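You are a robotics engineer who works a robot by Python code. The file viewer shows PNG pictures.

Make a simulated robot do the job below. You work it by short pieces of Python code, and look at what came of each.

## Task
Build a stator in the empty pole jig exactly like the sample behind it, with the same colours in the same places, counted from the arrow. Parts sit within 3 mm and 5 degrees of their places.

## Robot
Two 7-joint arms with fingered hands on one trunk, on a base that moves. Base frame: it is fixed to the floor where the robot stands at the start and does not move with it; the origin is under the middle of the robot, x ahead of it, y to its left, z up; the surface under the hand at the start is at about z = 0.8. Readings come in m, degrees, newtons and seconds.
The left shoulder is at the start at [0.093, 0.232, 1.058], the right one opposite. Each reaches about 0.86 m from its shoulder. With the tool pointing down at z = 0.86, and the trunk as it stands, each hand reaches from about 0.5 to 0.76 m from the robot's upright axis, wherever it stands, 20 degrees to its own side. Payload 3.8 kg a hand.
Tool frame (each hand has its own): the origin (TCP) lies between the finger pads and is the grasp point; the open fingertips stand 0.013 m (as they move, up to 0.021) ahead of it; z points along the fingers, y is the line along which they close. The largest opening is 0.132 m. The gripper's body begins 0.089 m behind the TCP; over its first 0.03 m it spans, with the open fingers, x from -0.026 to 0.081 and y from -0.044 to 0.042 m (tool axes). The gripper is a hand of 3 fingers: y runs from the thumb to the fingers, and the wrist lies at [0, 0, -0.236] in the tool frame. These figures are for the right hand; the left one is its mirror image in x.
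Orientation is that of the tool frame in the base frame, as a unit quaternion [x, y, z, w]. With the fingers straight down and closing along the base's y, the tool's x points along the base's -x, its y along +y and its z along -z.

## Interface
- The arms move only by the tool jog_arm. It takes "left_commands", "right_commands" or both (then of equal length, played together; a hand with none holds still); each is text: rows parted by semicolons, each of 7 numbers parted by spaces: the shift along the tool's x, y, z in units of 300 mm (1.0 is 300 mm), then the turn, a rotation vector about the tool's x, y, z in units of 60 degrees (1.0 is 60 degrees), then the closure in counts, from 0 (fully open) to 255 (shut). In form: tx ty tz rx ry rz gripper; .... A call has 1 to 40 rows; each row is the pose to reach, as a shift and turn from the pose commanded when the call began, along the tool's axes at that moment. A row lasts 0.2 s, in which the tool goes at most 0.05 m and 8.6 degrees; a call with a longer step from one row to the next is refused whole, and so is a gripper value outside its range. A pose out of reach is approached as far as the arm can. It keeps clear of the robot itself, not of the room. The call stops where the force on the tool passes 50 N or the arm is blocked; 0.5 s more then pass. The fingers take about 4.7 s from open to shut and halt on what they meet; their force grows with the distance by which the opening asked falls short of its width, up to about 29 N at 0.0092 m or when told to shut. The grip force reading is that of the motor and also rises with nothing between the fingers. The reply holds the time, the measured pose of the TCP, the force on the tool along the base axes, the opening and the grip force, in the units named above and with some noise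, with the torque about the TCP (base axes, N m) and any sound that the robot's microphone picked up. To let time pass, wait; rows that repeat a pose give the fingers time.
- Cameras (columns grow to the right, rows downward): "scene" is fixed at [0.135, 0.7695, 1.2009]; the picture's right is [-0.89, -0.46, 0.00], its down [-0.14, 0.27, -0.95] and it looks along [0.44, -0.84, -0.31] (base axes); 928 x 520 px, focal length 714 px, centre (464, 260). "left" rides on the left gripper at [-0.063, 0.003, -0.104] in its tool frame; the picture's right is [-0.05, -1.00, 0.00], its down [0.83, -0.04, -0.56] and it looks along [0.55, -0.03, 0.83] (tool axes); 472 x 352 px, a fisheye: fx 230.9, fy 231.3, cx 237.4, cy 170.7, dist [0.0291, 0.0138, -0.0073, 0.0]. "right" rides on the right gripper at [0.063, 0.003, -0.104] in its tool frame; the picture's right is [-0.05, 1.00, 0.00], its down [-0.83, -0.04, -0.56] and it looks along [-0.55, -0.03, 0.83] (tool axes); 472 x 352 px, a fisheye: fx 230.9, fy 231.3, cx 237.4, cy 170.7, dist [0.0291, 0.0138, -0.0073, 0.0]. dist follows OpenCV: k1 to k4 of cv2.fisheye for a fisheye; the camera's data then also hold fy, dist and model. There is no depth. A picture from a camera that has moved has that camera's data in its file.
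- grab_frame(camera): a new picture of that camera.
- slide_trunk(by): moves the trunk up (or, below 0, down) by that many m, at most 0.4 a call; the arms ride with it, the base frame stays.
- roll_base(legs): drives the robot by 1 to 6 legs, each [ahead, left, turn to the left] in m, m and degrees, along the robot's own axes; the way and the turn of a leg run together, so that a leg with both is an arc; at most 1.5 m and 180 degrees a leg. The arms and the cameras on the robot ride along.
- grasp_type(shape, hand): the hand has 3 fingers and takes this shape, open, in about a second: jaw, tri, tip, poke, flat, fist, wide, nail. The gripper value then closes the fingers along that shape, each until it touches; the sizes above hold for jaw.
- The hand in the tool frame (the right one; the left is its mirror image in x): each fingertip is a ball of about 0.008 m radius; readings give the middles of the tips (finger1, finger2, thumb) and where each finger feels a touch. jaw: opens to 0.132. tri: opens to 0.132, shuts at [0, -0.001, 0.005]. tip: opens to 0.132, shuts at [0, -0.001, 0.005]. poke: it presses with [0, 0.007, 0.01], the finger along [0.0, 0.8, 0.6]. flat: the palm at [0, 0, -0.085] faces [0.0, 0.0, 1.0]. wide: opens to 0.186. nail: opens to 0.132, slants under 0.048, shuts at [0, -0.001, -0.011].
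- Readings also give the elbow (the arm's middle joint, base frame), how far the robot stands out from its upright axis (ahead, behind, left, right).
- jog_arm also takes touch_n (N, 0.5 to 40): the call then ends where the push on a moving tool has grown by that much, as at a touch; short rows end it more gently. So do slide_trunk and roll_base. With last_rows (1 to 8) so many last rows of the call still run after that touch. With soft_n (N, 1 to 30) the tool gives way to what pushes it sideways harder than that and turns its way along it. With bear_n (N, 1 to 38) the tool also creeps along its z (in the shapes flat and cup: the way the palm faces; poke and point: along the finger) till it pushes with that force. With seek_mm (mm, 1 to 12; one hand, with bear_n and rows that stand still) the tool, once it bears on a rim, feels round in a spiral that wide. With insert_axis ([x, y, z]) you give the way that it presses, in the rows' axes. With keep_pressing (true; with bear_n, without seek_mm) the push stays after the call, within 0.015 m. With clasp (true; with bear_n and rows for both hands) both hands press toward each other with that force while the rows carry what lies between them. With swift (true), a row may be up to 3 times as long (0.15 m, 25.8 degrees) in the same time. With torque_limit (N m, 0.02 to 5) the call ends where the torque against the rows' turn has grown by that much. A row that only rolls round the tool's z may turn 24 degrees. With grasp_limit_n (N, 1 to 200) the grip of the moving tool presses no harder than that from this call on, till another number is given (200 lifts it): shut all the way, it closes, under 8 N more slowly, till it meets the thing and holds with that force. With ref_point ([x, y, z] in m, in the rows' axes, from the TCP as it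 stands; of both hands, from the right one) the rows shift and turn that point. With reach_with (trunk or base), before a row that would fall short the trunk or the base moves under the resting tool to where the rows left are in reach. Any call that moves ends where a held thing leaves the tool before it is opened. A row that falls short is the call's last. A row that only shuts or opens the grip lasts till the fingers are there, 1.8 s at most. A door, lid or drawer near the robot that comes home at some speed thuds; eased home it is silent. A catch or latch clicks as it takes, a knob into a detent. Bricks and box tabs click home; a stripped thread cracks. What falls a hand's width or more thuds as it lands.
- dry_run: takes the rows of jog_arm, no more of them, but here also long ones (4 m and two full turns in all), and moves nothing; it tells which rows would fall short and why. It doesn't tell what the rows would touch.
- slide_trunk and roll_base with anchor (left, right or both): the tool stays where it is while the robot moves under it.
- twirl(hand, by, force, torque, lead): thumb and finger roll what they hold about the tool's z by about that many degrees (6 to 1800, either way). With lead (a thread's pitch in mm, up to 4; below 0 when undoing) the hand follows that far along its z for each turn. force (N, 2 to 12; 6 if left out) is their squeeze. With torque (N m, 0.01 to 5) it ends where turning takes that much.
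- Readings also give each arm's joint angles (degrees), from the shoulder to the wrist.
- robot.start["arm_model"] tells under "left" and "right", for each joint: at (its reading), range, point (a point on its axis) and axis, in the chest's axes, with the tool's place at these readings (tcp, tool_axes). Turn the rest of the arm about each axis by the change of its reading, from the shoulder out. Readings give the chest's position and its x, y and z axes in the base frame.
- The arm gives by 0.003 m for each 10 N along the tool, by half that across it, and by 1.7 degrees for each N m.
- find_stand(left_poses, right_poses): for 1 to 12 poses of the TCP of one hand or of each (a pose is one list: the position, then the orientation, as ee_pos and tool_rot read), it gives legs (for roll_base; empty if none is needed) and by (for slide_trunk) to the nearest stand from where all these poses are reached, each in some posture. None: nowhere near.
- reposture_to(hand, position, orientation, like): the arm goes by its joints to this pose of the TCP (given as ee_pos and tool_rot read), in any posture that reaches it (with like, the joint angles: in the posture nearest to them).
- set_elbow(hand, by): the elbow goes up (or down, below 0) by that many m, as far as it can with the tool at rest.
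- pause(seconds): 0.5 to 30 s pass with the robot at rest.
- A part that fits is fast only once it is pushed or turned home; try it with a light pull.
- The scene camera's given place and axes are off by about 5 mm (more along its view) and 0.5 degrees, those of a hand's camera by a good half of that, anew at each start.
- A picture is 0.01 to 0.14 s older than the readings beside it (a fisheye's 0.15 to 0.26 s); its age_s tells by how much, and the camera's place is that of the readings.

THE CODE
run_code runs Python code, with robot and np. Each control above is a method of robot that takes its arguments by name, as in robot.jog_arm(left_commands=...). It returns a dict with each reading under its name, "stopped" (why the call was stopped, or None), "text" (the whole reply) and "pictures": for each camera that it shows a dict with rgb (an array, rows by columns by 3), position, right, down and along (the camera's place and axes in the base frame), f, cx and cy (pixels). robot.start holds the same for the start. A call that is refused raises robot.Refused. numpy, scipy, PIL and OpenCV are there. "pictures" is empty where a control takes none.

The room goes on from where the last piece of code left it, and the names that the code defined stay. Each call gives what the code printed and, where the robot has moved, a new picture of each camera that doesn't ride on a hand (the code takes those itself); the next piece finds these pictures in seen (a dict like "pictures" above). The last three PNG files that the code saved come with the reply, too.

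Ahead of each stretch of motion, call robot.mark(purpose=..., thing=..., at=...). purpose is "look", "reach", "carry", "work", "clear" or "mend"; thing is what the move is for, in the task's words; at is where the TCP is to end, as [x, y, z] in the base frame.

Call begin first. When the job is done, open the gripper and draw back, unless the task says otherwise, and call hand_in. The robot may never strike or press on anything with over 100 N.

Request:
begin()

```text
The code runs in /workdir/runs/start0.
clock: 0.0
left_ee_pos: [0.431, -0.082, 1.0087]
left_tool_rot: [0.0, 1.0, -0.001, 0.0]
left_contact_force: [0.0, -0.5, -0.1]
left_torque: [-0.01, -0.01, 0.02]
left_opening: 0.1319
left_gripper_force: 0.1
left_shape: jaw
left_fingertips: [[-0.0118, 0.0742, 0.0051], [0.0114, 0.0742, 0.0041], [0.0003, -0.0749, 0.004]]
left_joint angles: [144.7, 32.7, -77.5, 84.7, -63.7, 95.3, -4.6]
left_elbow: [0.3799, 0.2107, 1.2047]
right_ee_pos: [0.3016, -0.3202, 1.0699]
right_tool_rot: [0.0, 1.0, 0.0, 0.0]
right_contact_force: [0.2, -0.1, -0.6]
right_torque: [0.01, -0.04, 0.0]
right_opening: 0.1319
right_gripper_force: 0.2
right_shape: jaw
right_fingertips: [[0.0117, 0.0736, 0.004], [-0.0119, 0.074, 0.0052], [0.0, -0.0752, 0.0035]]
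right_joint angles: [54.0, 115.5, 21.4, 120.6, 136.0, -112.1, -35.1]
right_elbow: [0.13, -0.5273, 1.1767]
trunk travel left (down, up): [-0.344, 0.138]
robot x, y, heading: [0.0026, 0.0053, -0.1]
stands out: [0.519, 0.28, 0.298, 0.601]
chest position: [0.0481, 0.0003, 1.0432]
chest axes: [[0.8699, 0.0, -0.4933], [0.0, 1.0, 0.0], [0.4933, 0.0, 0.8699]]
at 0 s; pictures: scene
```

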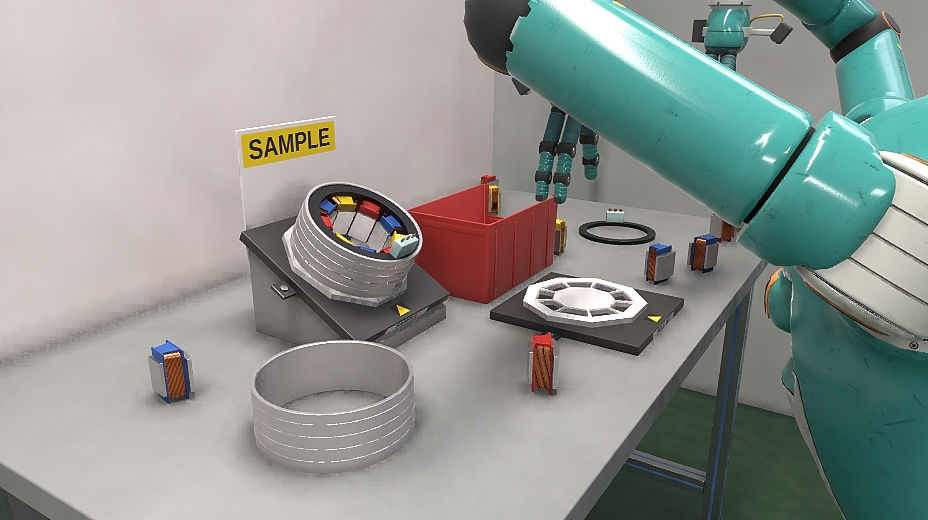

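```python
import numpy as np, json
from PIL import Image
print(robot.start.keys())
print(robot.start['arm_model'])
P={}
for c in ['scene','left','right']:
    r=robot.grab_frame(camera=c)
    p=r['pictures'][c]
    P[c]=p
    print(c,{k:v for k,v in p.items() if k!='rgb'})
    im=Image.fromarray(p['rgb']); im=im.resize((im.width*2,im.height*2),Image.LANCZOS); im.save(f'{c}0.png')
```

```text
dict_keys(['stopped', 'text', 'clock', 'left_ee_pos', 'left_tool_rot', 'left_contact_force', 'left_torque', 'left_opening', 'left_gripper_force', 'left_shape', 'left_fingertips', 'left_joint angles', 'left_elbow', 'right_ee_pos', 'right_tool_rot', 'right_contact_force', 'right_torque', 'right_opening', 'right_gripper_force', 'right_shape', 'right_fingertips', 'right_joint angles', 'right_elbow', 'trunk travel left (down, up)', 'robot x, y, heading', 'stands out', 'chest position', 'chest axes', 'pictures', 'arm_model'])
{'left': {'at': [144.68, 32.67, -77.46, 84.75, -63.72, 95.3, -4.63], 'range': [[-66.0, 170.0], [-23.0, 147.0], [-147.0, 147.0], [2.0, 144.0], [-164.0, 164.0], [-115.0, 115.0], [-172.0, 172.0]], 'point': [[0.02, 0.1739, 0.0], [0.0318, 0.232, 0.0354], [0.0857, 0.2342, 0.1157], [0.2106, 0.2097, 0.3043], [0.2295, 0.1186, 0.3402], [0.2345, -0.0822, 0.3646], [0.2616, -0.0823, 0.3168]], 'axis': [[0.0, -0.9553, -0.2955], [-0.8159, -0.1709, 0.5523], [-0.5572, -0.0227, -0.8301], [0.83, -0.0471, -0.5558], [-0.0246, 0.9924, -0.1208], [0.8671, 0.0814, 0.4914], [-0.4931, 0.0006, 0.87]], 'slides': [False, False, False, False, False, False, False], 'tcp': [0.351, -0.0824, 0.159], 'tool_axes': [[-0.87, -0.0006, -0.4931], [-0.0002, 1.0, -0.0008], [0.4931, -0.0006, -0.87]]}, 'right': {'at': [54.05, 115.46, 21.42, 120.58, 136.02, -112.13, -35.13], 'range': [[-66.0, 170.0], [-23.0, 147.0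], [-147.0, 147.0], [2.0, 144.0], [-164.0, 164.0], [-115.0, 115.0], [-172.0, 172.0]], 'point': [[0.02, -0.1739, 0.0], [0.0365, -0.2404, 0.008], [0.0252, -0.3295, 0.0441], [0.0065, -0.5272, 0.1552], [0.0338, -0.4735, 0.2346], [0.09, -0.3203, 0.3543], [0.1172, -0.3203, 0.3064]], 'axis': [[0.0, -0.9553, 0.2955], [-0.5871, -0.2392, -0.7734], [-0.1165, -0.9204, 0.3732], [-0.9602, 0.2004, 0.1946], [0.2779, 0.7572, 0.5911], [0.711, -0.5759, 0.4035], [0.4937, 0.0002, -0.8696]], 'slides': [False, False, False, False, False, False, False], 'tcp': [0.2067, -0.3203, 0.1487], 'tool_axes': [[-0.8696, 0.0005, -0.4937], [0.0004, 1.0, 0.0004], [0.4937, 0.0002, -0.8696]]}}
scene {'position': array([0.135 , 0.7695, 1.2009]), 'right': array([-0.8869, -0.4619,  0.    ]), 'down': array([-0.1415,  0.2717, -0.9519]), 'along': array([ 0.4397, -0.8443, -0.3064]), 'f': 714.3, 'cx': 464.0, 'cy': 260.0, 'age_s': 0.049}
left {'position': array([ 0.495 , -0.0797,  1.1118]), 'right': array([ 0.0513, -0.9987,  0.0015]), 'down': array([-0.8309, -0.042 ,  0.5548]), 'along': array([-0.554 , -0.0297, -0.832 ]), 'f': 230.9, 'cx': 237.4, 'cy': 170.7, 'fy': 231.3, 'dist': array([ 0.0291,  0.0138, -0.0073,  0.    ]), 'model': 'fisheye', 'age_s': 0.165}
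right {'position': array([ 0.2368, -0.3163,  1.1756]), 'right': array([5.200e-02, 9.986e-01, 5.000e-04]), 'down': array([ 0.8311, -0.0435,  0.5545]), 'along': array([ 0.5537, -0.0285, -0.8323]), 'f': 230.9, 'cx': 237.4, 'cy': 170.7, 'fy': 231.3, 'dist': array([ 0.0291,  0.0138, -0.0073,  0.    ]), 'model': 'fisheye', 'age_s': 0.212}
at 0 s; pictures: scene0.png, left0.png, right0.png
```

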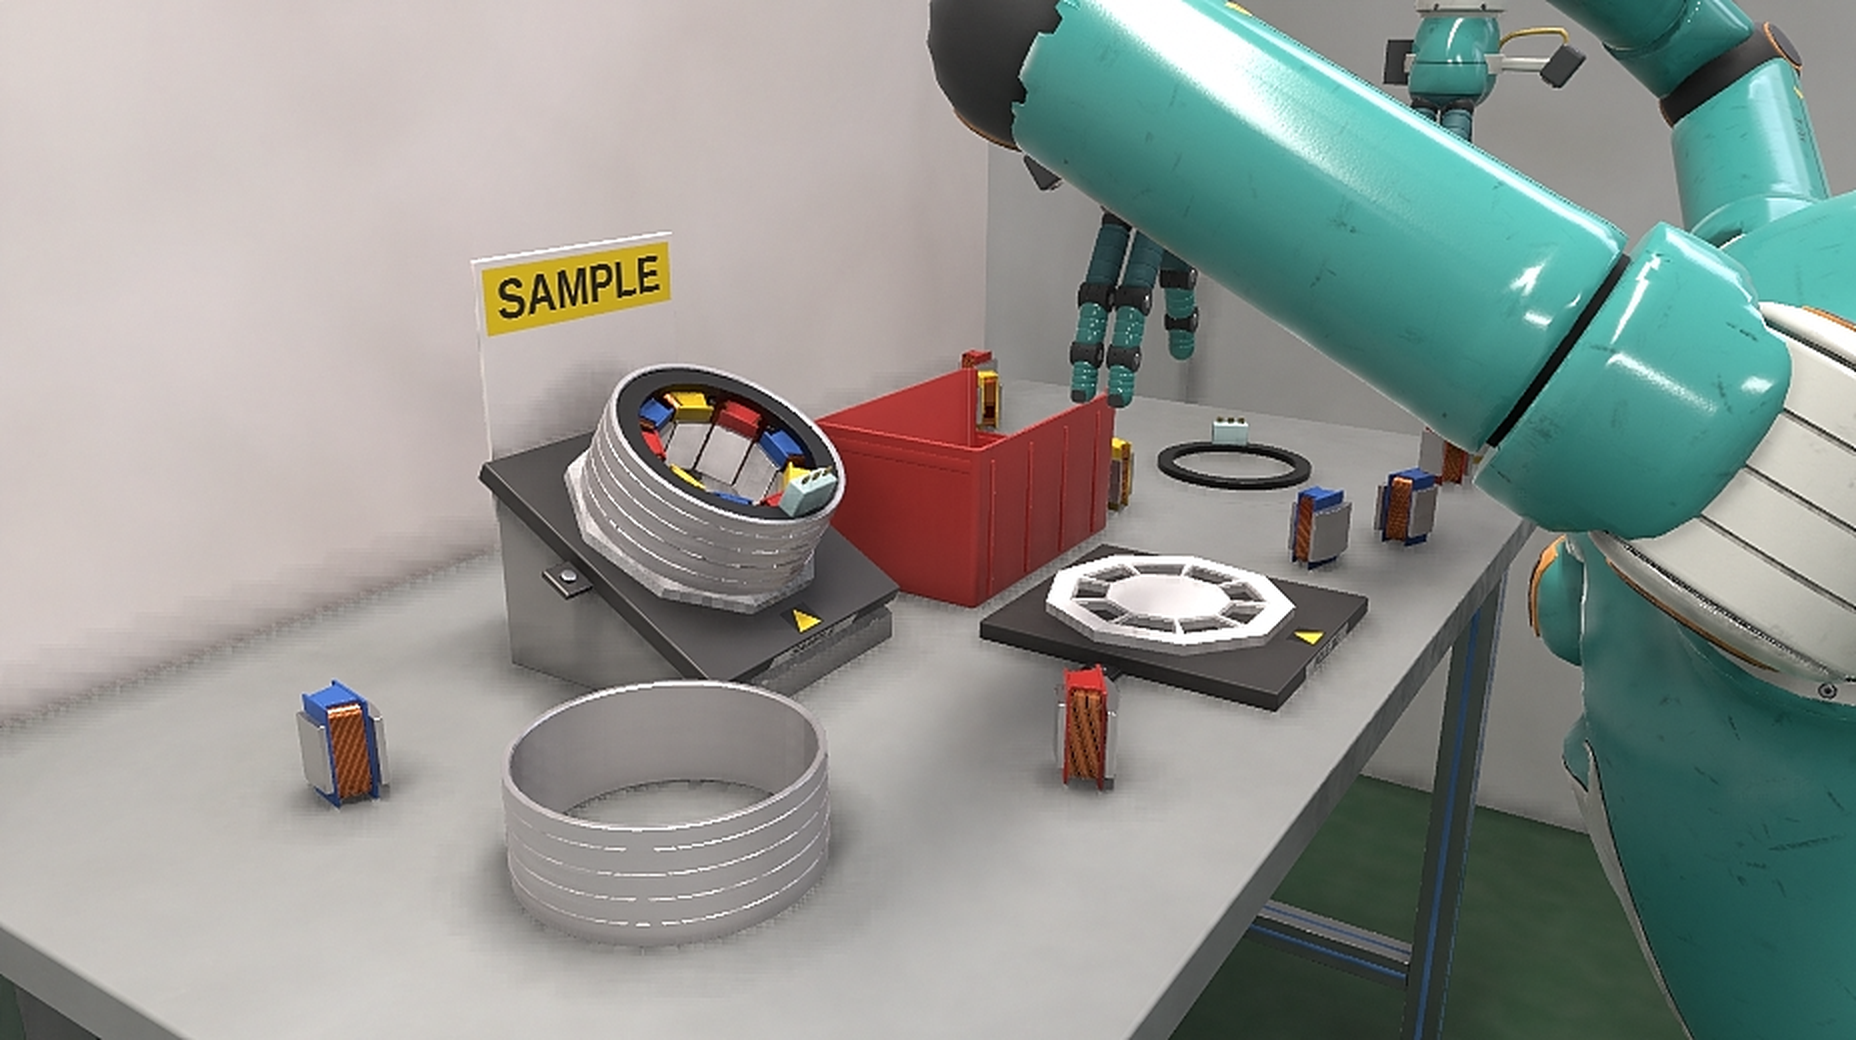

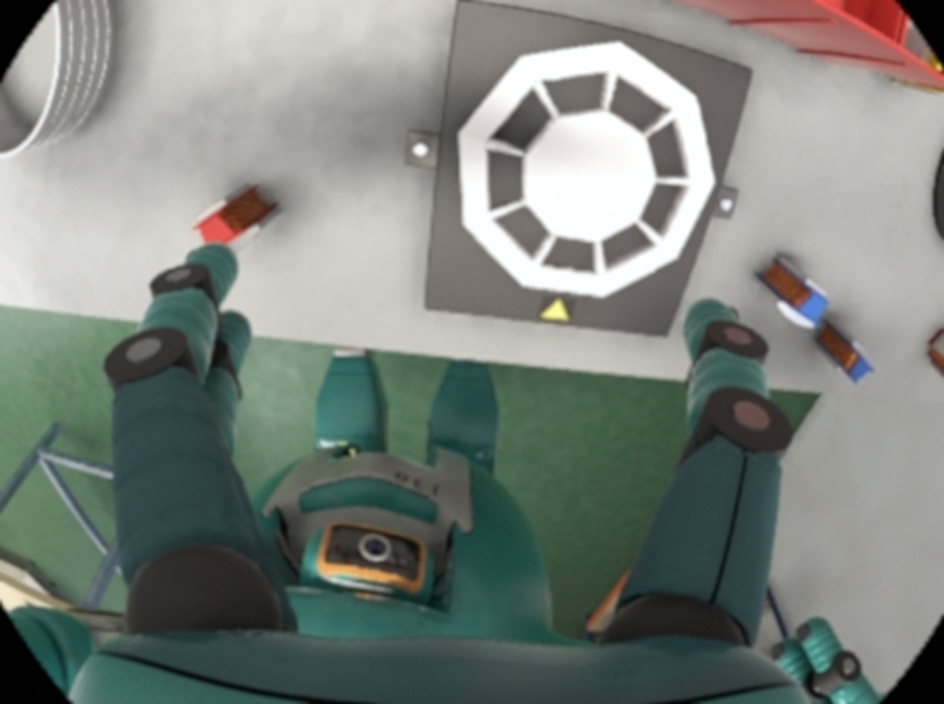

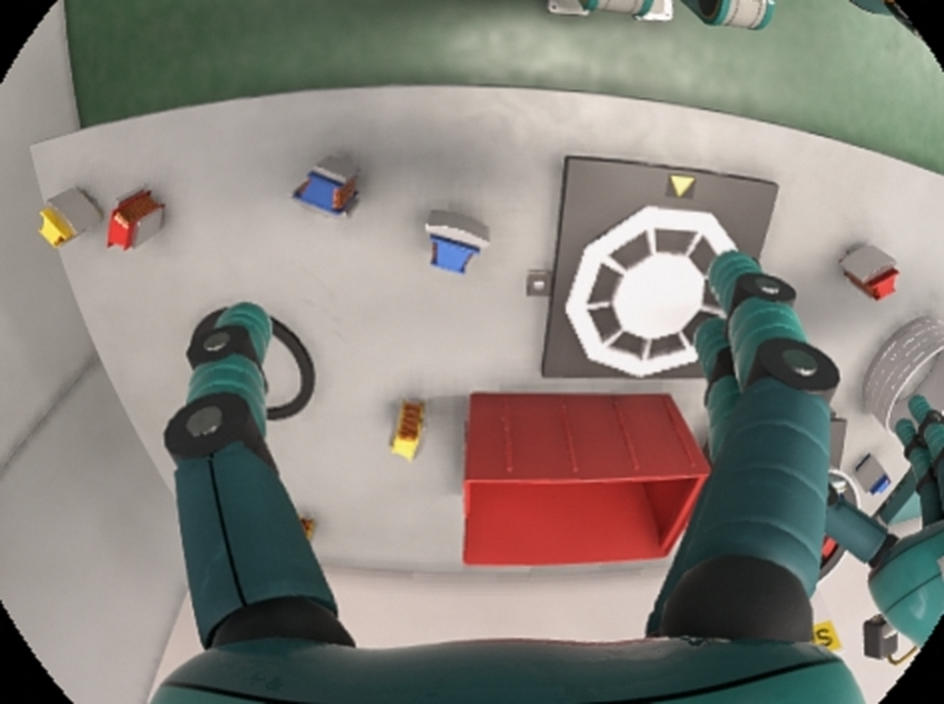

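```python
def stack(c,n=8):
    a=[]
    for i in range(n):
        p=robot.grab_frame(camera=c)['pictures'][c]; a.append(p['rgb'].astype(float))
    p=dict(p); p['rgb']=np.clip(np.mean(a,0),0,255).astype(np.uint8)
    return p
def crop(p,box,s,name):
    im=Image.fromarray(p['rgb']).crop(box); im=im.resize((im.width*s,im.height*s),Image.BICUBIC); im.save(name); return im
S0=stack('scene'); L0=stack('left'); R0=stack('right')
crop(S0,(270,165,460,335),7,'a.png')
crop(S0,(470,160,790,410),5,'b.png')
crop(S0,(130,320,430,490),5,'c.png')
print(robot.pause(seconds=0.5)['clock'] if False else '')
```

```text
at 0 s; pictures: a.png, b.png, c.png
```

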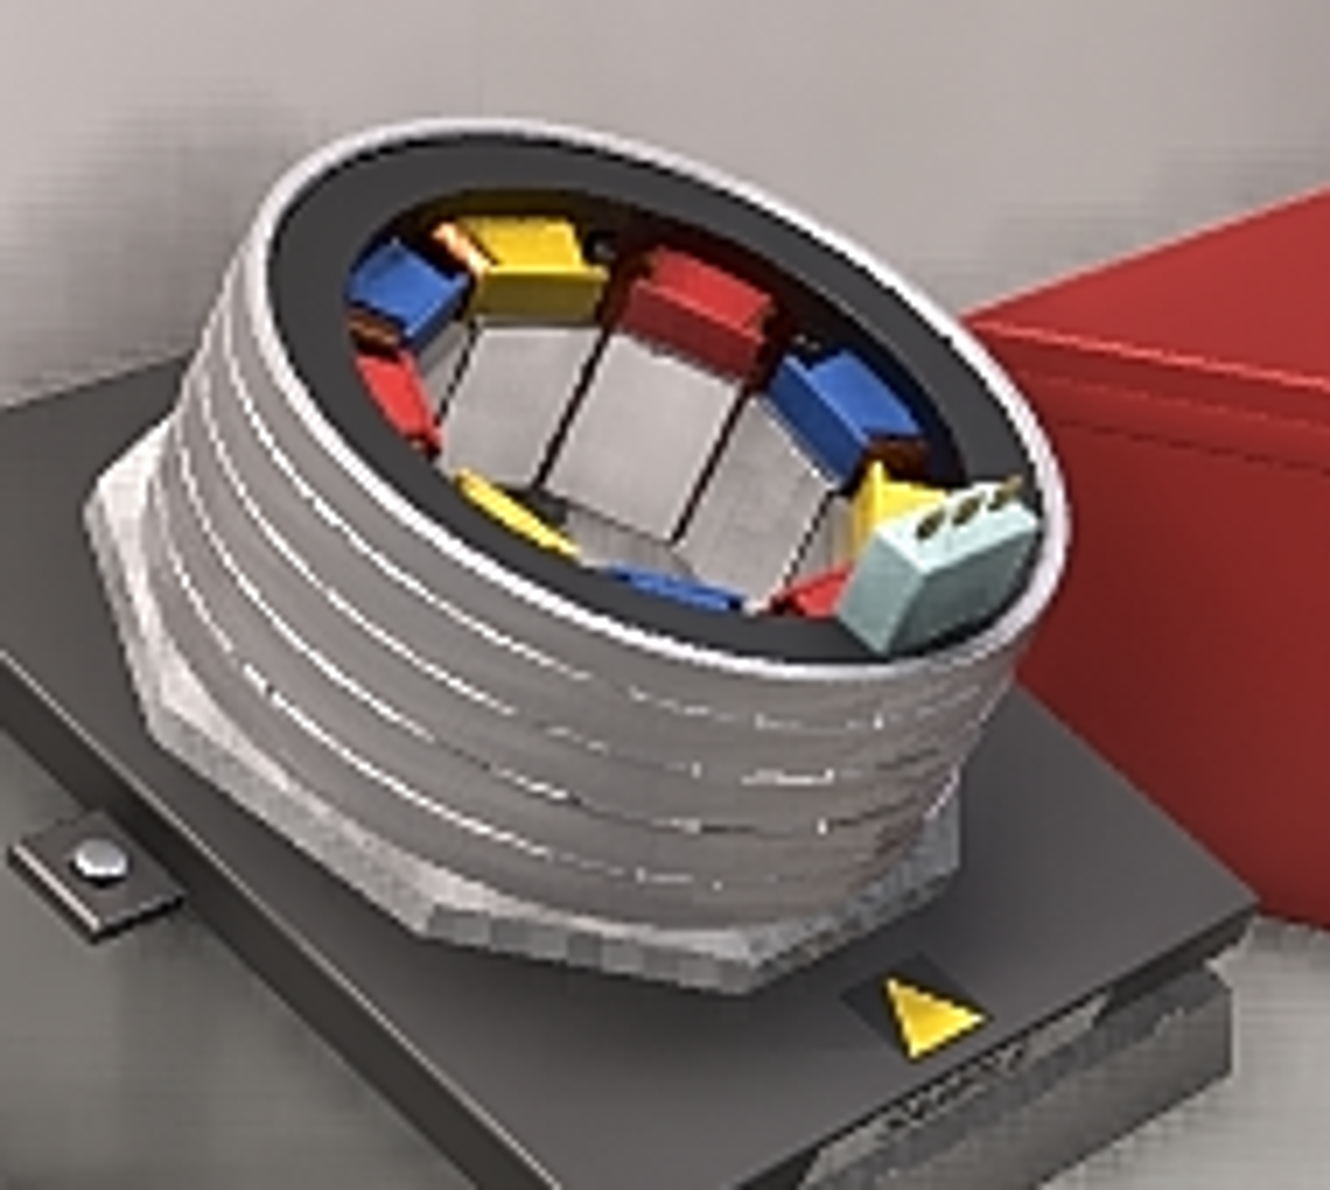

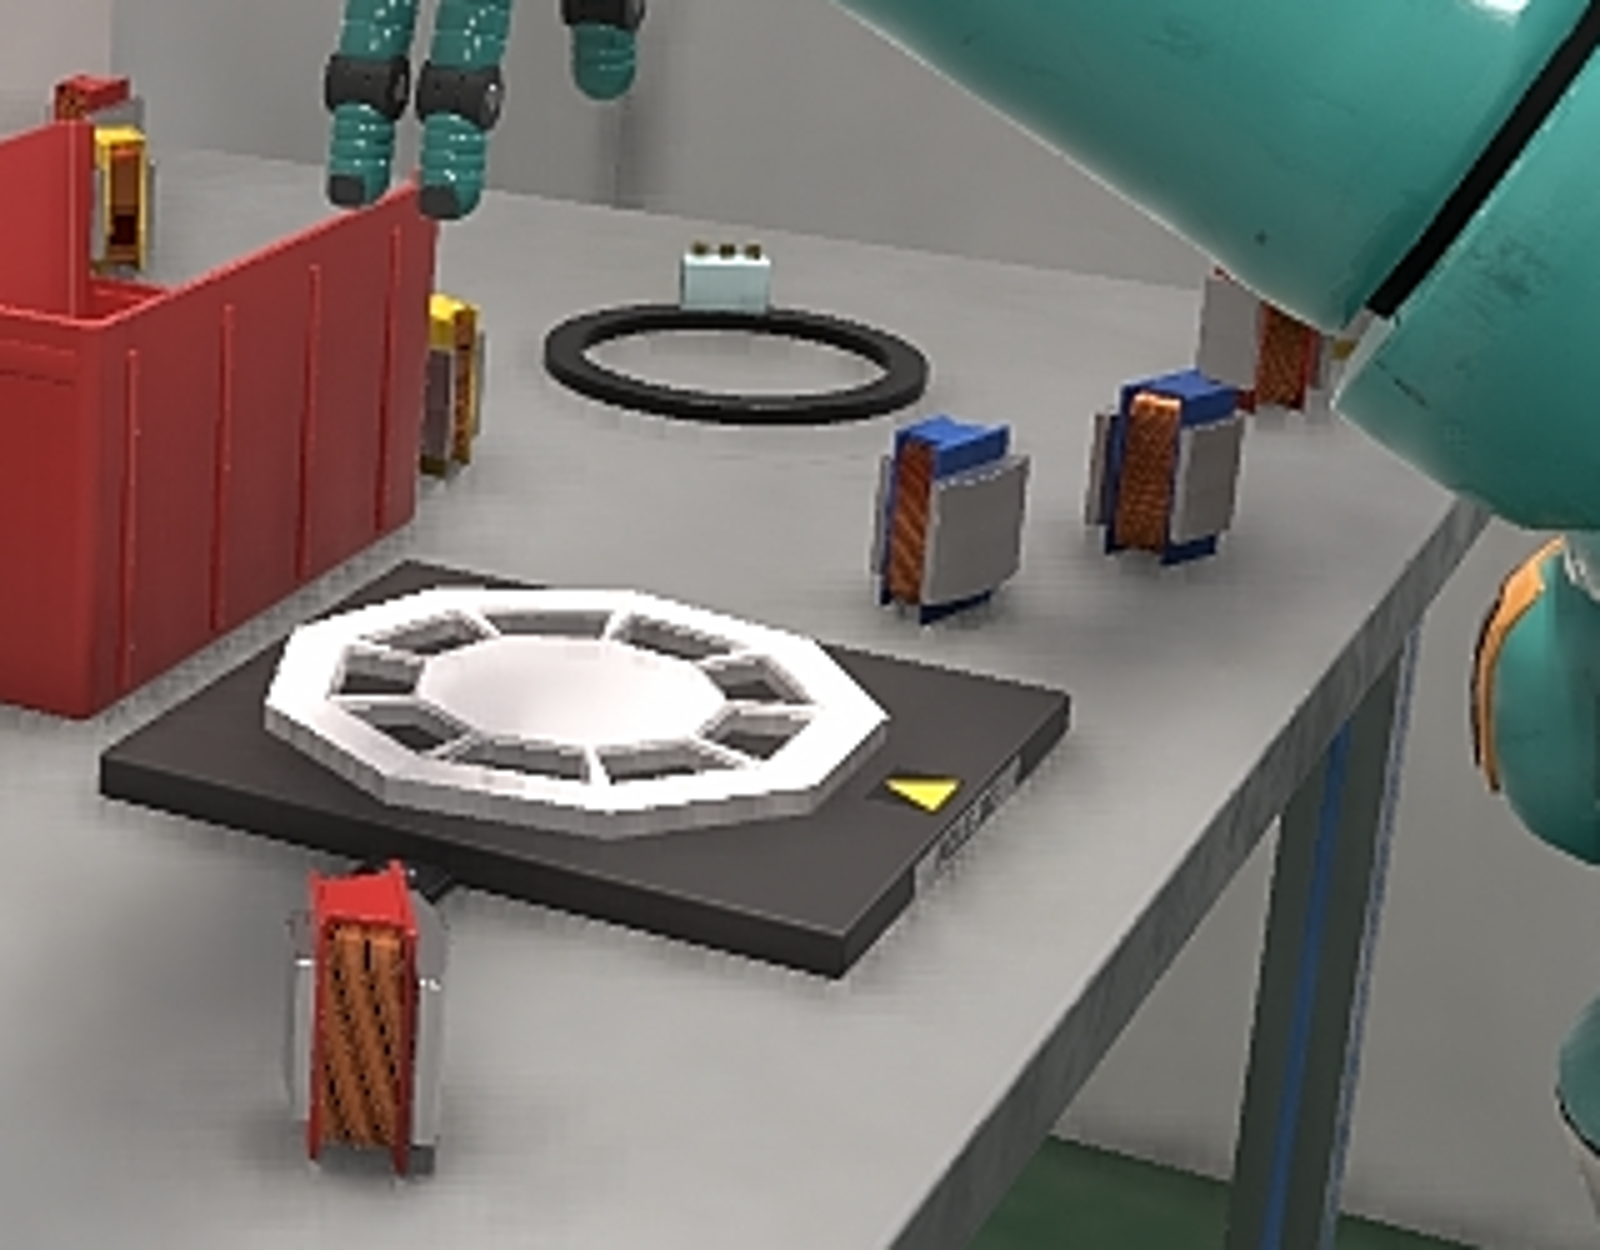

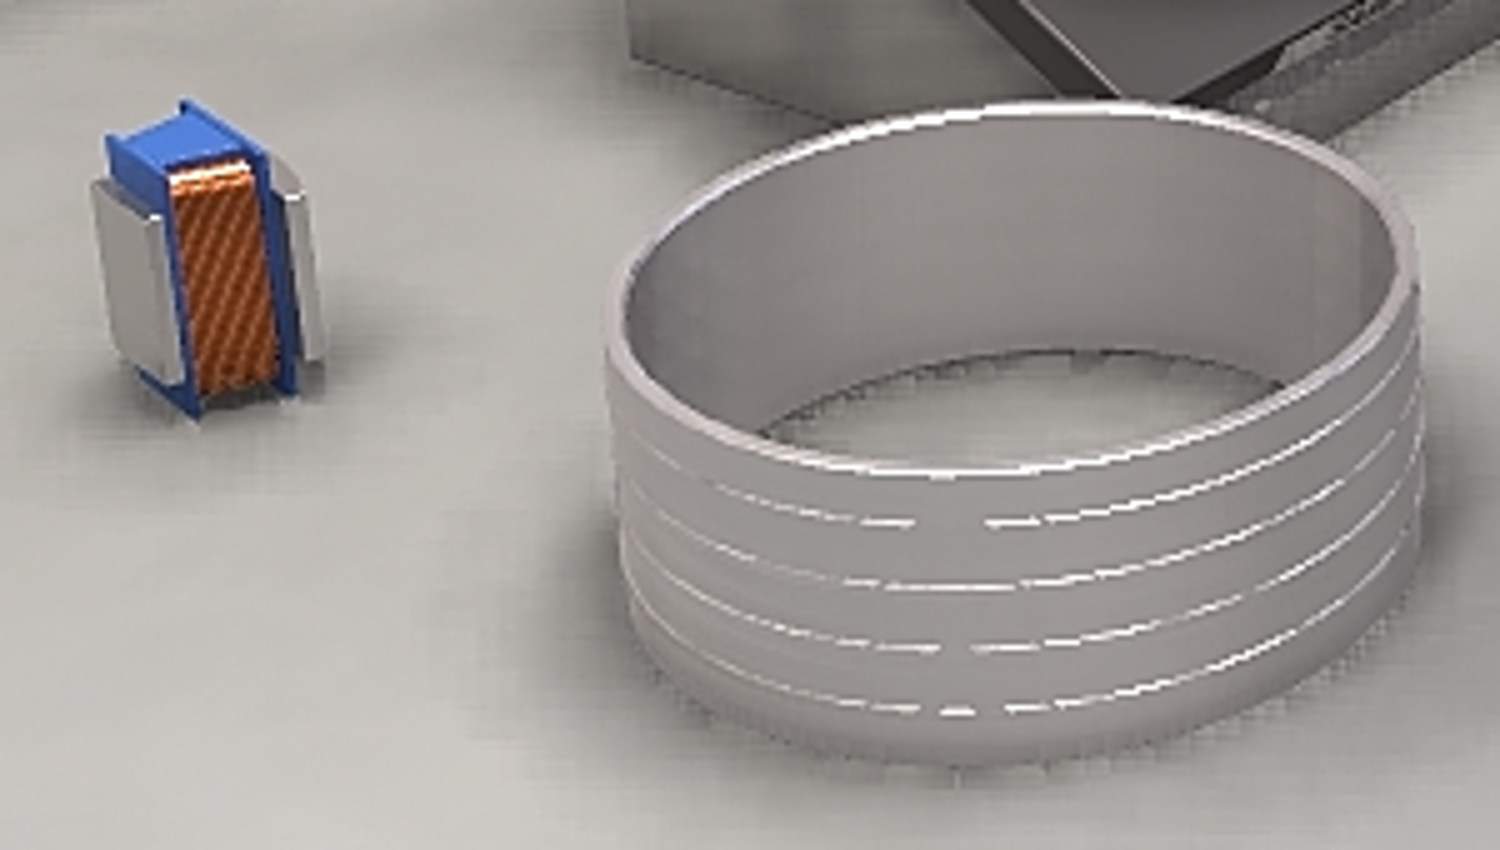

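```python
import cv2
from scipy.spatial.transform import Rotation as Rot
from scipy.optimize import least_squares
from PIL import ImageDraw
def camR(p):
    R=np.array([p['right'],p['down'],p['along']],float)
    u,s,vt=np.linalg.svd(R); return u@vt
def proj(p,X):
    X=np.asarray(X,float); sh=X.shape[:-1]
    c=(X.reshape(-1,3)-p['position'])@camR(p).T
    if p.get('model')=='fisheye':
        r=np.hypot(c[:,0],c[:,1]); th=np.arctan2(r,c[:,2]); k=p['dist']
        td=th*(1+k[0]*th**2+k[1]*th**4+k[2]*th**6+k[3]*th**8)
        s=td/np.maximum(r,1e-12)
        uv=np.stack([p['f']*s*c[:,0]+p['cx'],p['fy']*s*c[:,1]+p['cy']],-1)
        uv[th>1.5]=-1000
    else:
        uv=np.stack([p['f']*c[:,0]/c[:,2]+p['cx'],p['f']*c[:,1]/c[:,2]+p['cy']],-1)
    return uv.reshape(sh+(2,))
def ray(p,uv):
    uv=np.asarray(uv,float).reshape(-1,2)
    x=(uv[:,0]-p['cx'])/p['f']; y=(uv[:,1]-p['cy'])/p.get('fy',p['f'])
    if p.get('model')=='fisheye':
        td=np.hypot(x,y); th=td.copy(); k=p['dist']
        for i in range(20): th=td/(1+k[0]*th**2+k[1]*th**4+k[2]*th**6+k[3]*th**8)
        s=np.sin(th)/np.maximum(td,1e-12); d=np.stack([x*s,y*s,np.cos(th)],-1)
    else:
        d=np.stack([x,y,np.ones_like(x)],-1); d/=np.linalg.norm(d,axis=1)[:,None]
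    return d@camR(p)
def onz(p,uv,z):
    d=ray(p,uv); t=(z-p['position'][2])/d[:,2]; return np.squeeze(p['position']+d*t[:,None])
def tri(obs):
    A=np.zeros((3,3)); b=np.zeros(3)
    for p,uv in obs:
        d=ray(p,uv)[0]; M=np.eye(3)-np.outer(d,d); A+=M; b+=M@p['position']
    X=np.linalg.solve(A,b)
    return X,[np.round(proj(p,X)-uv,1) for p,uv in obs]
def topview(p,c,half,z,res=0.0005):
    # up = +x, left = +y
    hx,hy=(half,half) if np.isscalar(half) else half
    xs=c[0]+hx-np.arange(int(2*hx/res))*res; ys=c[1]+hy-np.arange(int(2*hy/res))*res
    X,Y=np.meshgrid(xs,ys,indexing='ij'); W=np.stack([X,Y,np.full_like(X,z)],-1)
    uv=proj(p,W).astype(np.float32)
    return cv2.remap(p['rgb'],uv[...,0],uv[...,1],cv2.INTER_CUBIC)
np.set_printoptions(precision=4,suppress=True,linewidth=160)
crop(L0,(190,0,400,180),7,'a.png')
crop(R0,(250,65,400,200),8,'b.png')
crop(R0,(0,60,260,290),6,'c.png')
print(tri([(S0,(470+925/5,160+790/5)),(L0,(278,155)),(R0,(341,92.5))]))
```

```text
(array([ 0.3269, -0.1515,  0.823 ]), [array([-4.6,  2.1]), array([2. , 3.8]), array([ 0.5, -0.6])])
at 0 s; pictures: a.png, b.png, c.png
```

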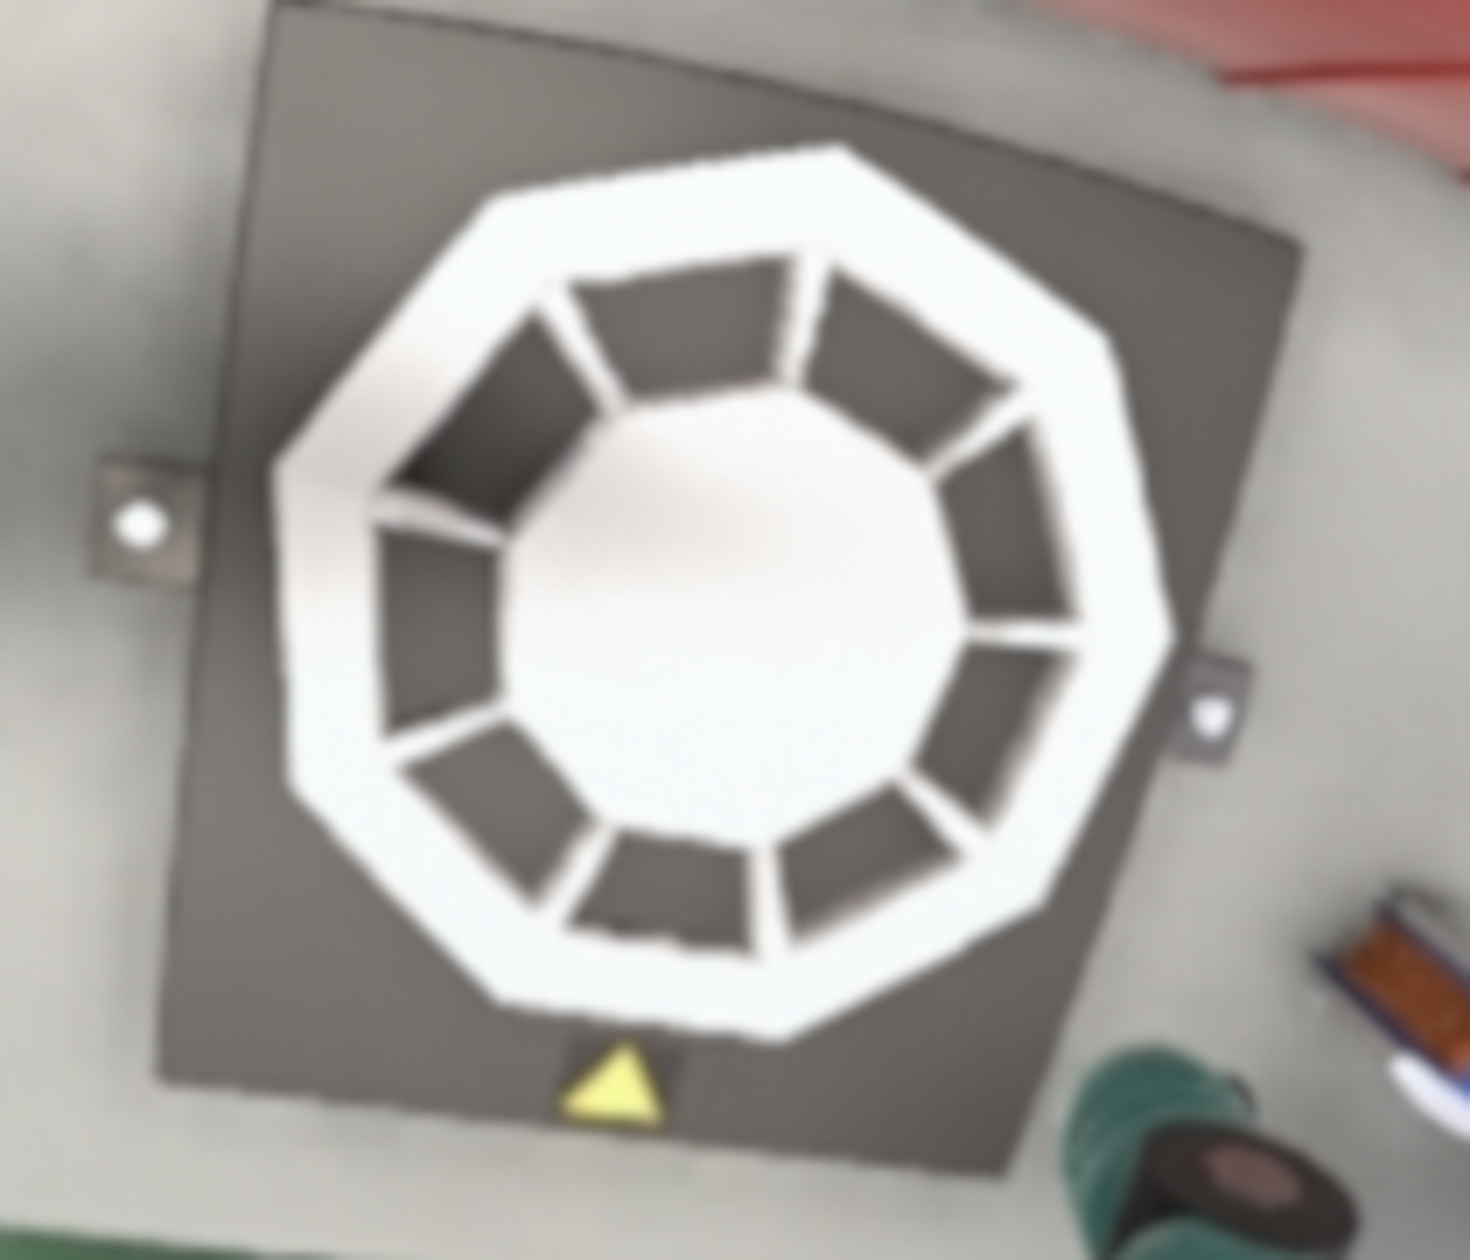

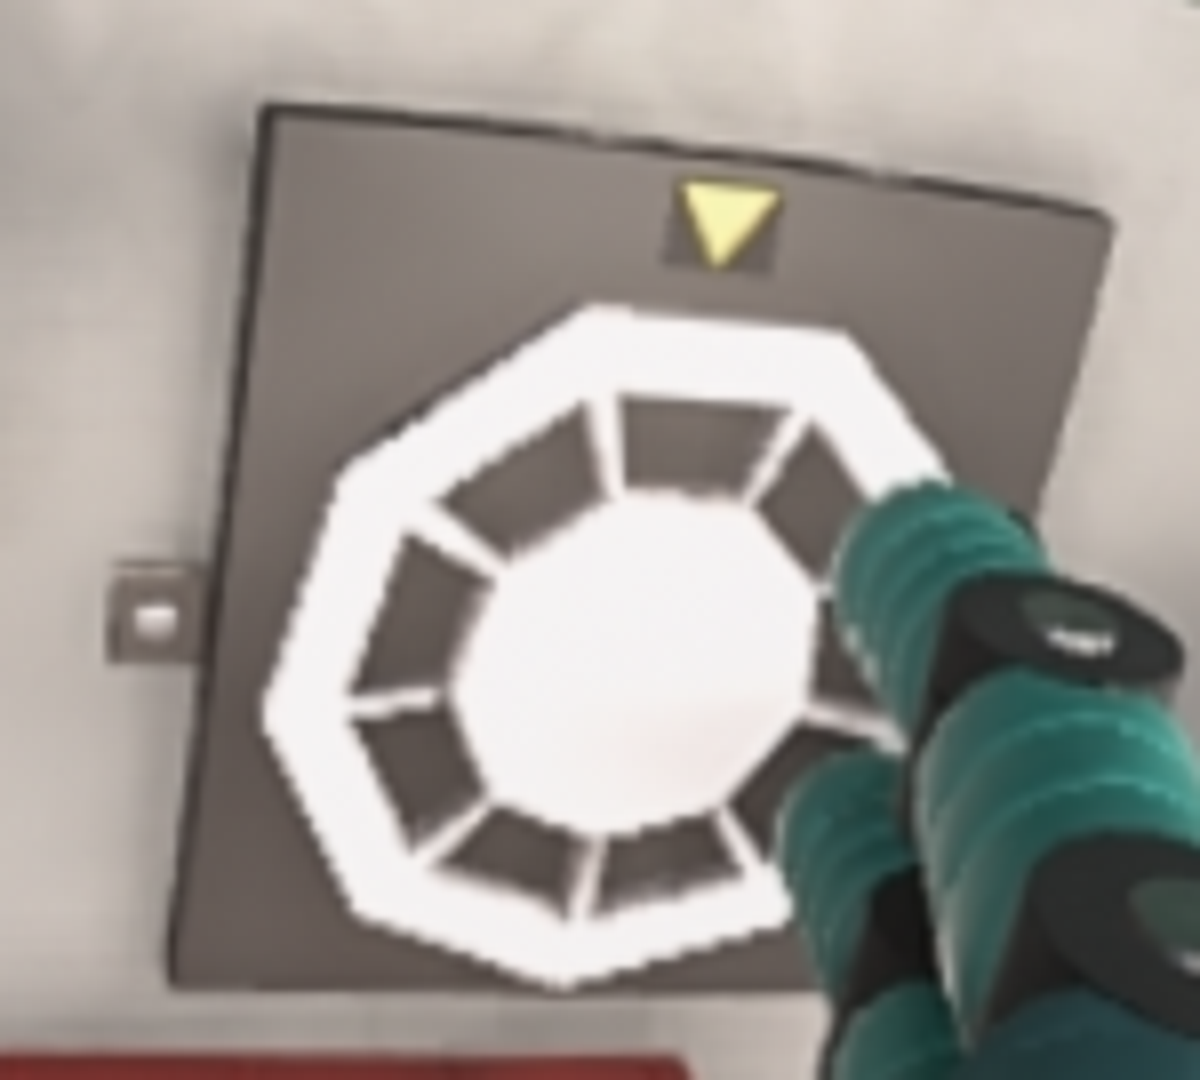

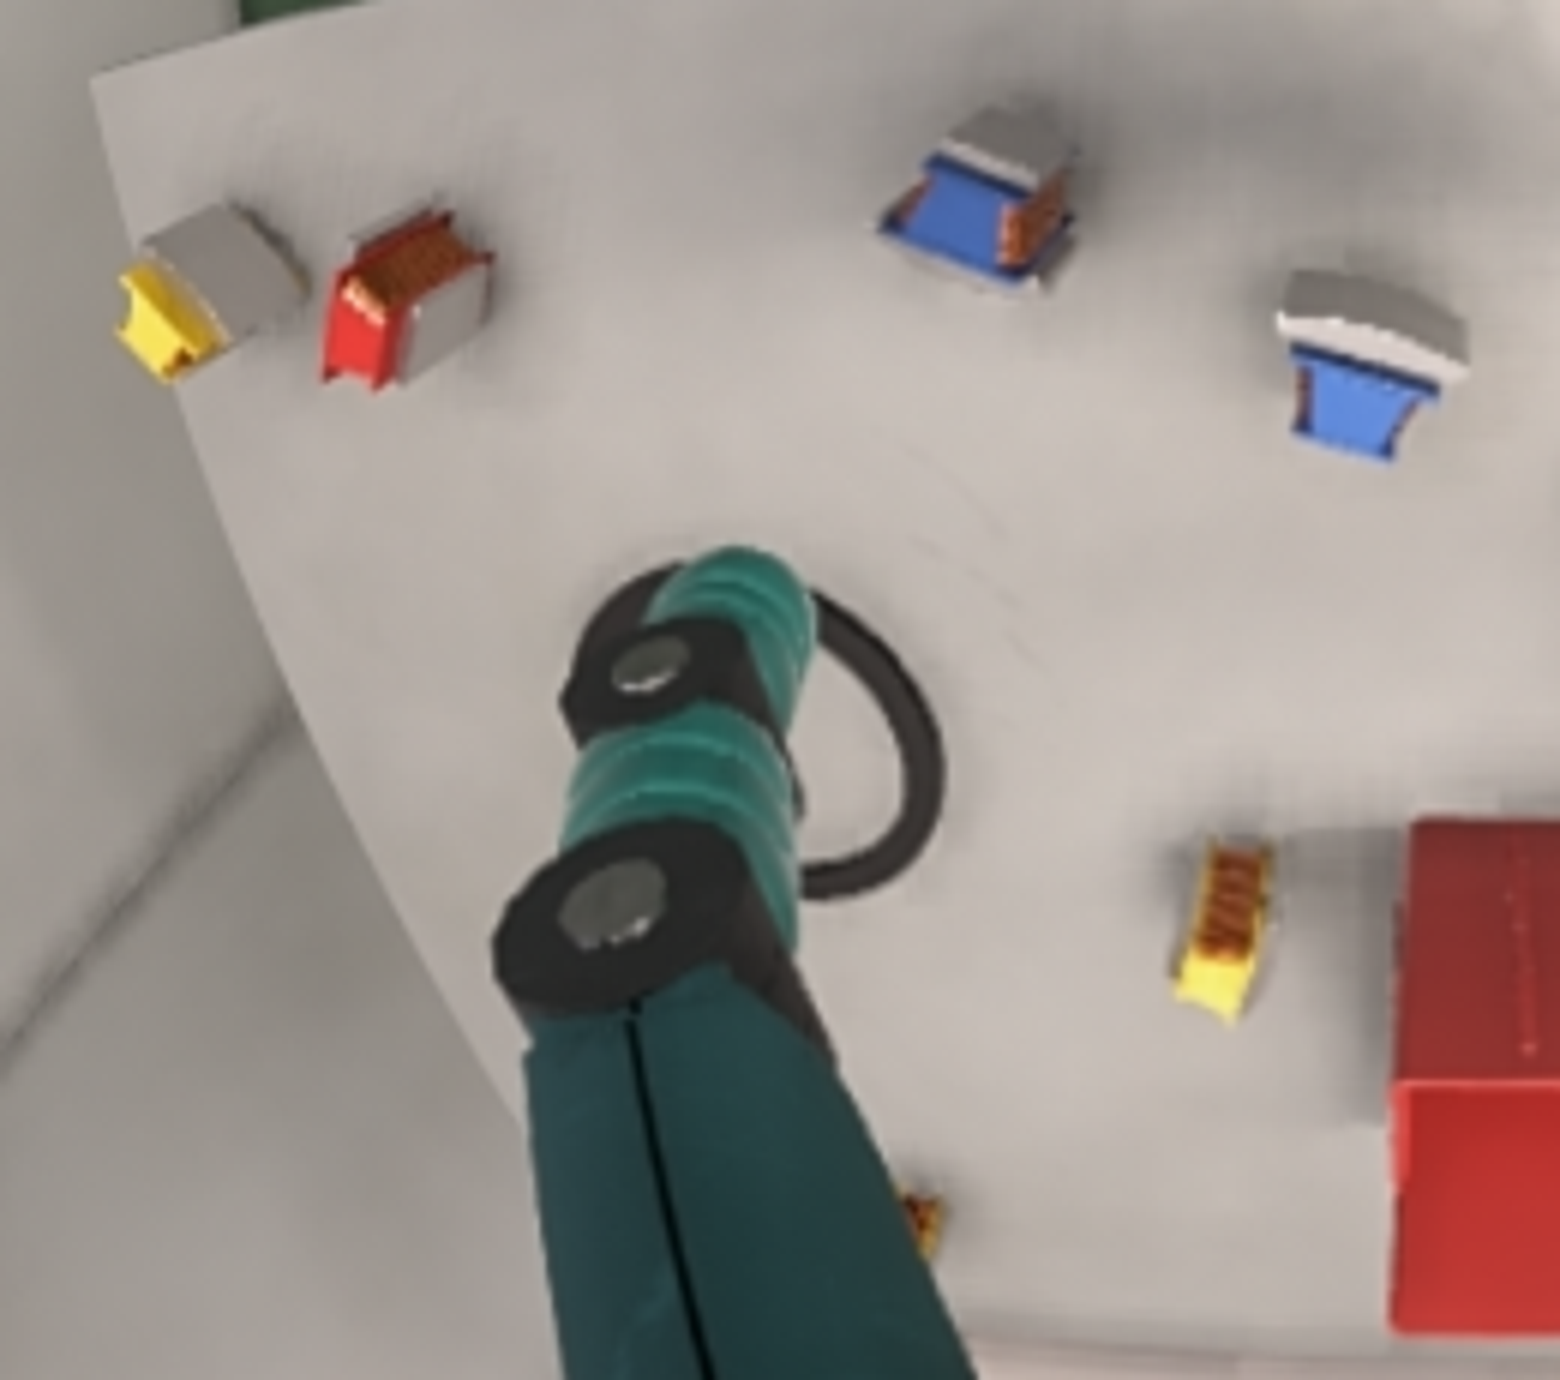

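```python
def px(pts,org,s): return np.array(pts,float)/s+np.array(org)-0.5
def corr(p,d):
    # d: 3 shift (camera axes), 3 rotvec (camera axes)
    R=camR(p); q=dict(p); q['position']=p['position']+d[:3]@R
    R2=Rot.from_rotvec(d[3:]).as_matrix().T@R
    q['right'],q['down'],q['along']=R2; return q
# vertex k at angle 180+20+40k (ccw from above): k=0 near -y
Lv={8:(500,998),0:(783,1042),1:(1043,905),2:(1175,637),3:(1110,338),4:(840,145),5:(495,200),6:(273,468),7:(292,787)}
Rv={2:(264,718),3:(358,910),4:(562,990),5:(790,925)}
Sv={5:(268,706),6:(385,778),7:(610,810),8:(815,787),0:(888,715),1:(815,645),2:(640,594),3:(440,590),4:(300,630)}
Lc={(-1,1):(160,1080),(-1,-1):(1005,1178),(1,-1):(1305,243)}
Rc={(-1,-1):(272,120),(-1,1):(1112,222),(1,-1):(178,990)}
Sc={(1,1):(103,757),(-1,1):(845,935),(-1,-1):(1070,692),(1,-1):(410,562)}
Sb={(1,1):(103,795),(-1,1):(842,978),(-1,-1):(1070,728)}
def jigres(x):
    cx,cy,yaw,zt,zp,Rn,a1,a2,b,z0,ar=x[:11]
    cams=[corr(S0,x[11:17]),corr(L0,x[17:23]),corr(R0,x[23:29])]
    c,s=np.cos(yaw),np.sin(yaw)
    W=lambda u,v,z:np.array([cx+c*u-s*v,cy+s*u+c*v,z])
    r=[]
    for cam,V,C,org,sc,A in zip(cams,[Sv,Lv,Rv],[Sc,Lc,Rc],[(470,160),(190,0),(250,65)],[5,7,8],[(927,791),(617,1093),(727,214)]):
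        for k,uv in V.items():
            a=np.radians(200+40*k); r+=list(proj(cam,W(Rn*np.cos(a),Rn*np.sin(a),zt))-px(uv,org,sc))
        for k,uv in C.items():
            r+=list(proj(cam,W(a1 if k[0]>0 else -a2,b*k[1],zp))-px(uv,org,sc))
        r+=list(proj(cam,W(-ar,0,zp))-px(A,org,sc))
    for k,uv in Sb.items(): r+=list(proj(cams[0],W(a1 if k[0]>0 else -a2,b*k[1],z0))-px(uv,(470,160),5))
    r=list(np.array(r)/0.6)
    r+=list(x[11:14]/0.004)+list(x[14:17]/0.007)
    for o in (17,23): r+=list(x[o:o+3]/0.002)+list(x[o+3:o+6]/0.004)
    return np.array(r)
x0=np.r_[0.42,-0.15,0,0.83,0.82,0.08,0.09,0.1,0.09,0.8,0.09,np.zeros(18)]
f=least_squares(jigres,x0); print(f.x[:11],np.degrees(f.x[2])); print(f.x[11:].reshape(3,6)); print(f.fun.round(1))
print(np.sqrt(np.diag(np.linalg.inv(f.jac.T@f.jac)))[:11])
J0=f.x.copy()
dS,dL,dR=J0[11:].reshape(3,6)
Sc0,Lc0,Rc0=corr(S0,dS),corr(L0,dL),corr(R0,dR)
ims=[topview(p,(0.55,-0.15),(0.35,0.7),J0[9],0.001) for p in (Sc0,Rc0,Lc0)]
for n,i in zip('abc',ims): Image.fromarray(i).save(n+'.png')
```

```text
[ 0.4319 -0.1582 -0.0778  0.8216  0.8131  0.089   0.0985  0.1161  0.098   0.8013  0.1053] -4.4600913060426155
[[-0.0001  0.0039  0.0014 -0.0094 -0.0073 -0.0033]
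 [ 0.0003  0.0001 -0.0013 -0.0003 -0.     -0.0003]
 [ 0.0003 -0.0006 -0.0003  0.0018 -0.002   0.0008]]
[ 0.1 -0.3  1.1  0.2  0.4  1.   0.1 -0.3  0.7  0.  -0.4 -1.7 -0.3 -0.3  0.5  0.1 -1.2  0.7  0.2 -0.  -0.3 -0.4  0.4  0.  -0.1 -0.   0.2  1.2  0.2  0.8  0.5
 -0.7 -0.7 -0.3 -0.5  0.5 -0.3 -0.3  0.1 -0.1 -0.4 -1.2  0.5 -0.   0.5  0.6 -0.3  0.5  0.1  0.8  0.3  0.2  0.1 -0.7  0.1  0.5  0.3  1.2 -0.  -0.8 -1.1 -0.8
  1.1 -0.6  0.3  0.1 -0.6  0.4 -0.4 -0.2  0.   0.2 -0.5 -0.6 -0.9  0.4 -0.   1.   0.3 -1.3 -1.  -0.5  0.2  0.  -0.6 -0.1 -0.  -0.1  0.1 -0.3 -0.2  0.4 -0.5
  0.2]
[0.0017 0.0017 0.0029 0.0022 0.0022 0.0005 0.0007 0.0006 0.0006 0.0023 0.0007]
at 0 s; pictures: a.png, b.png, c.png
```

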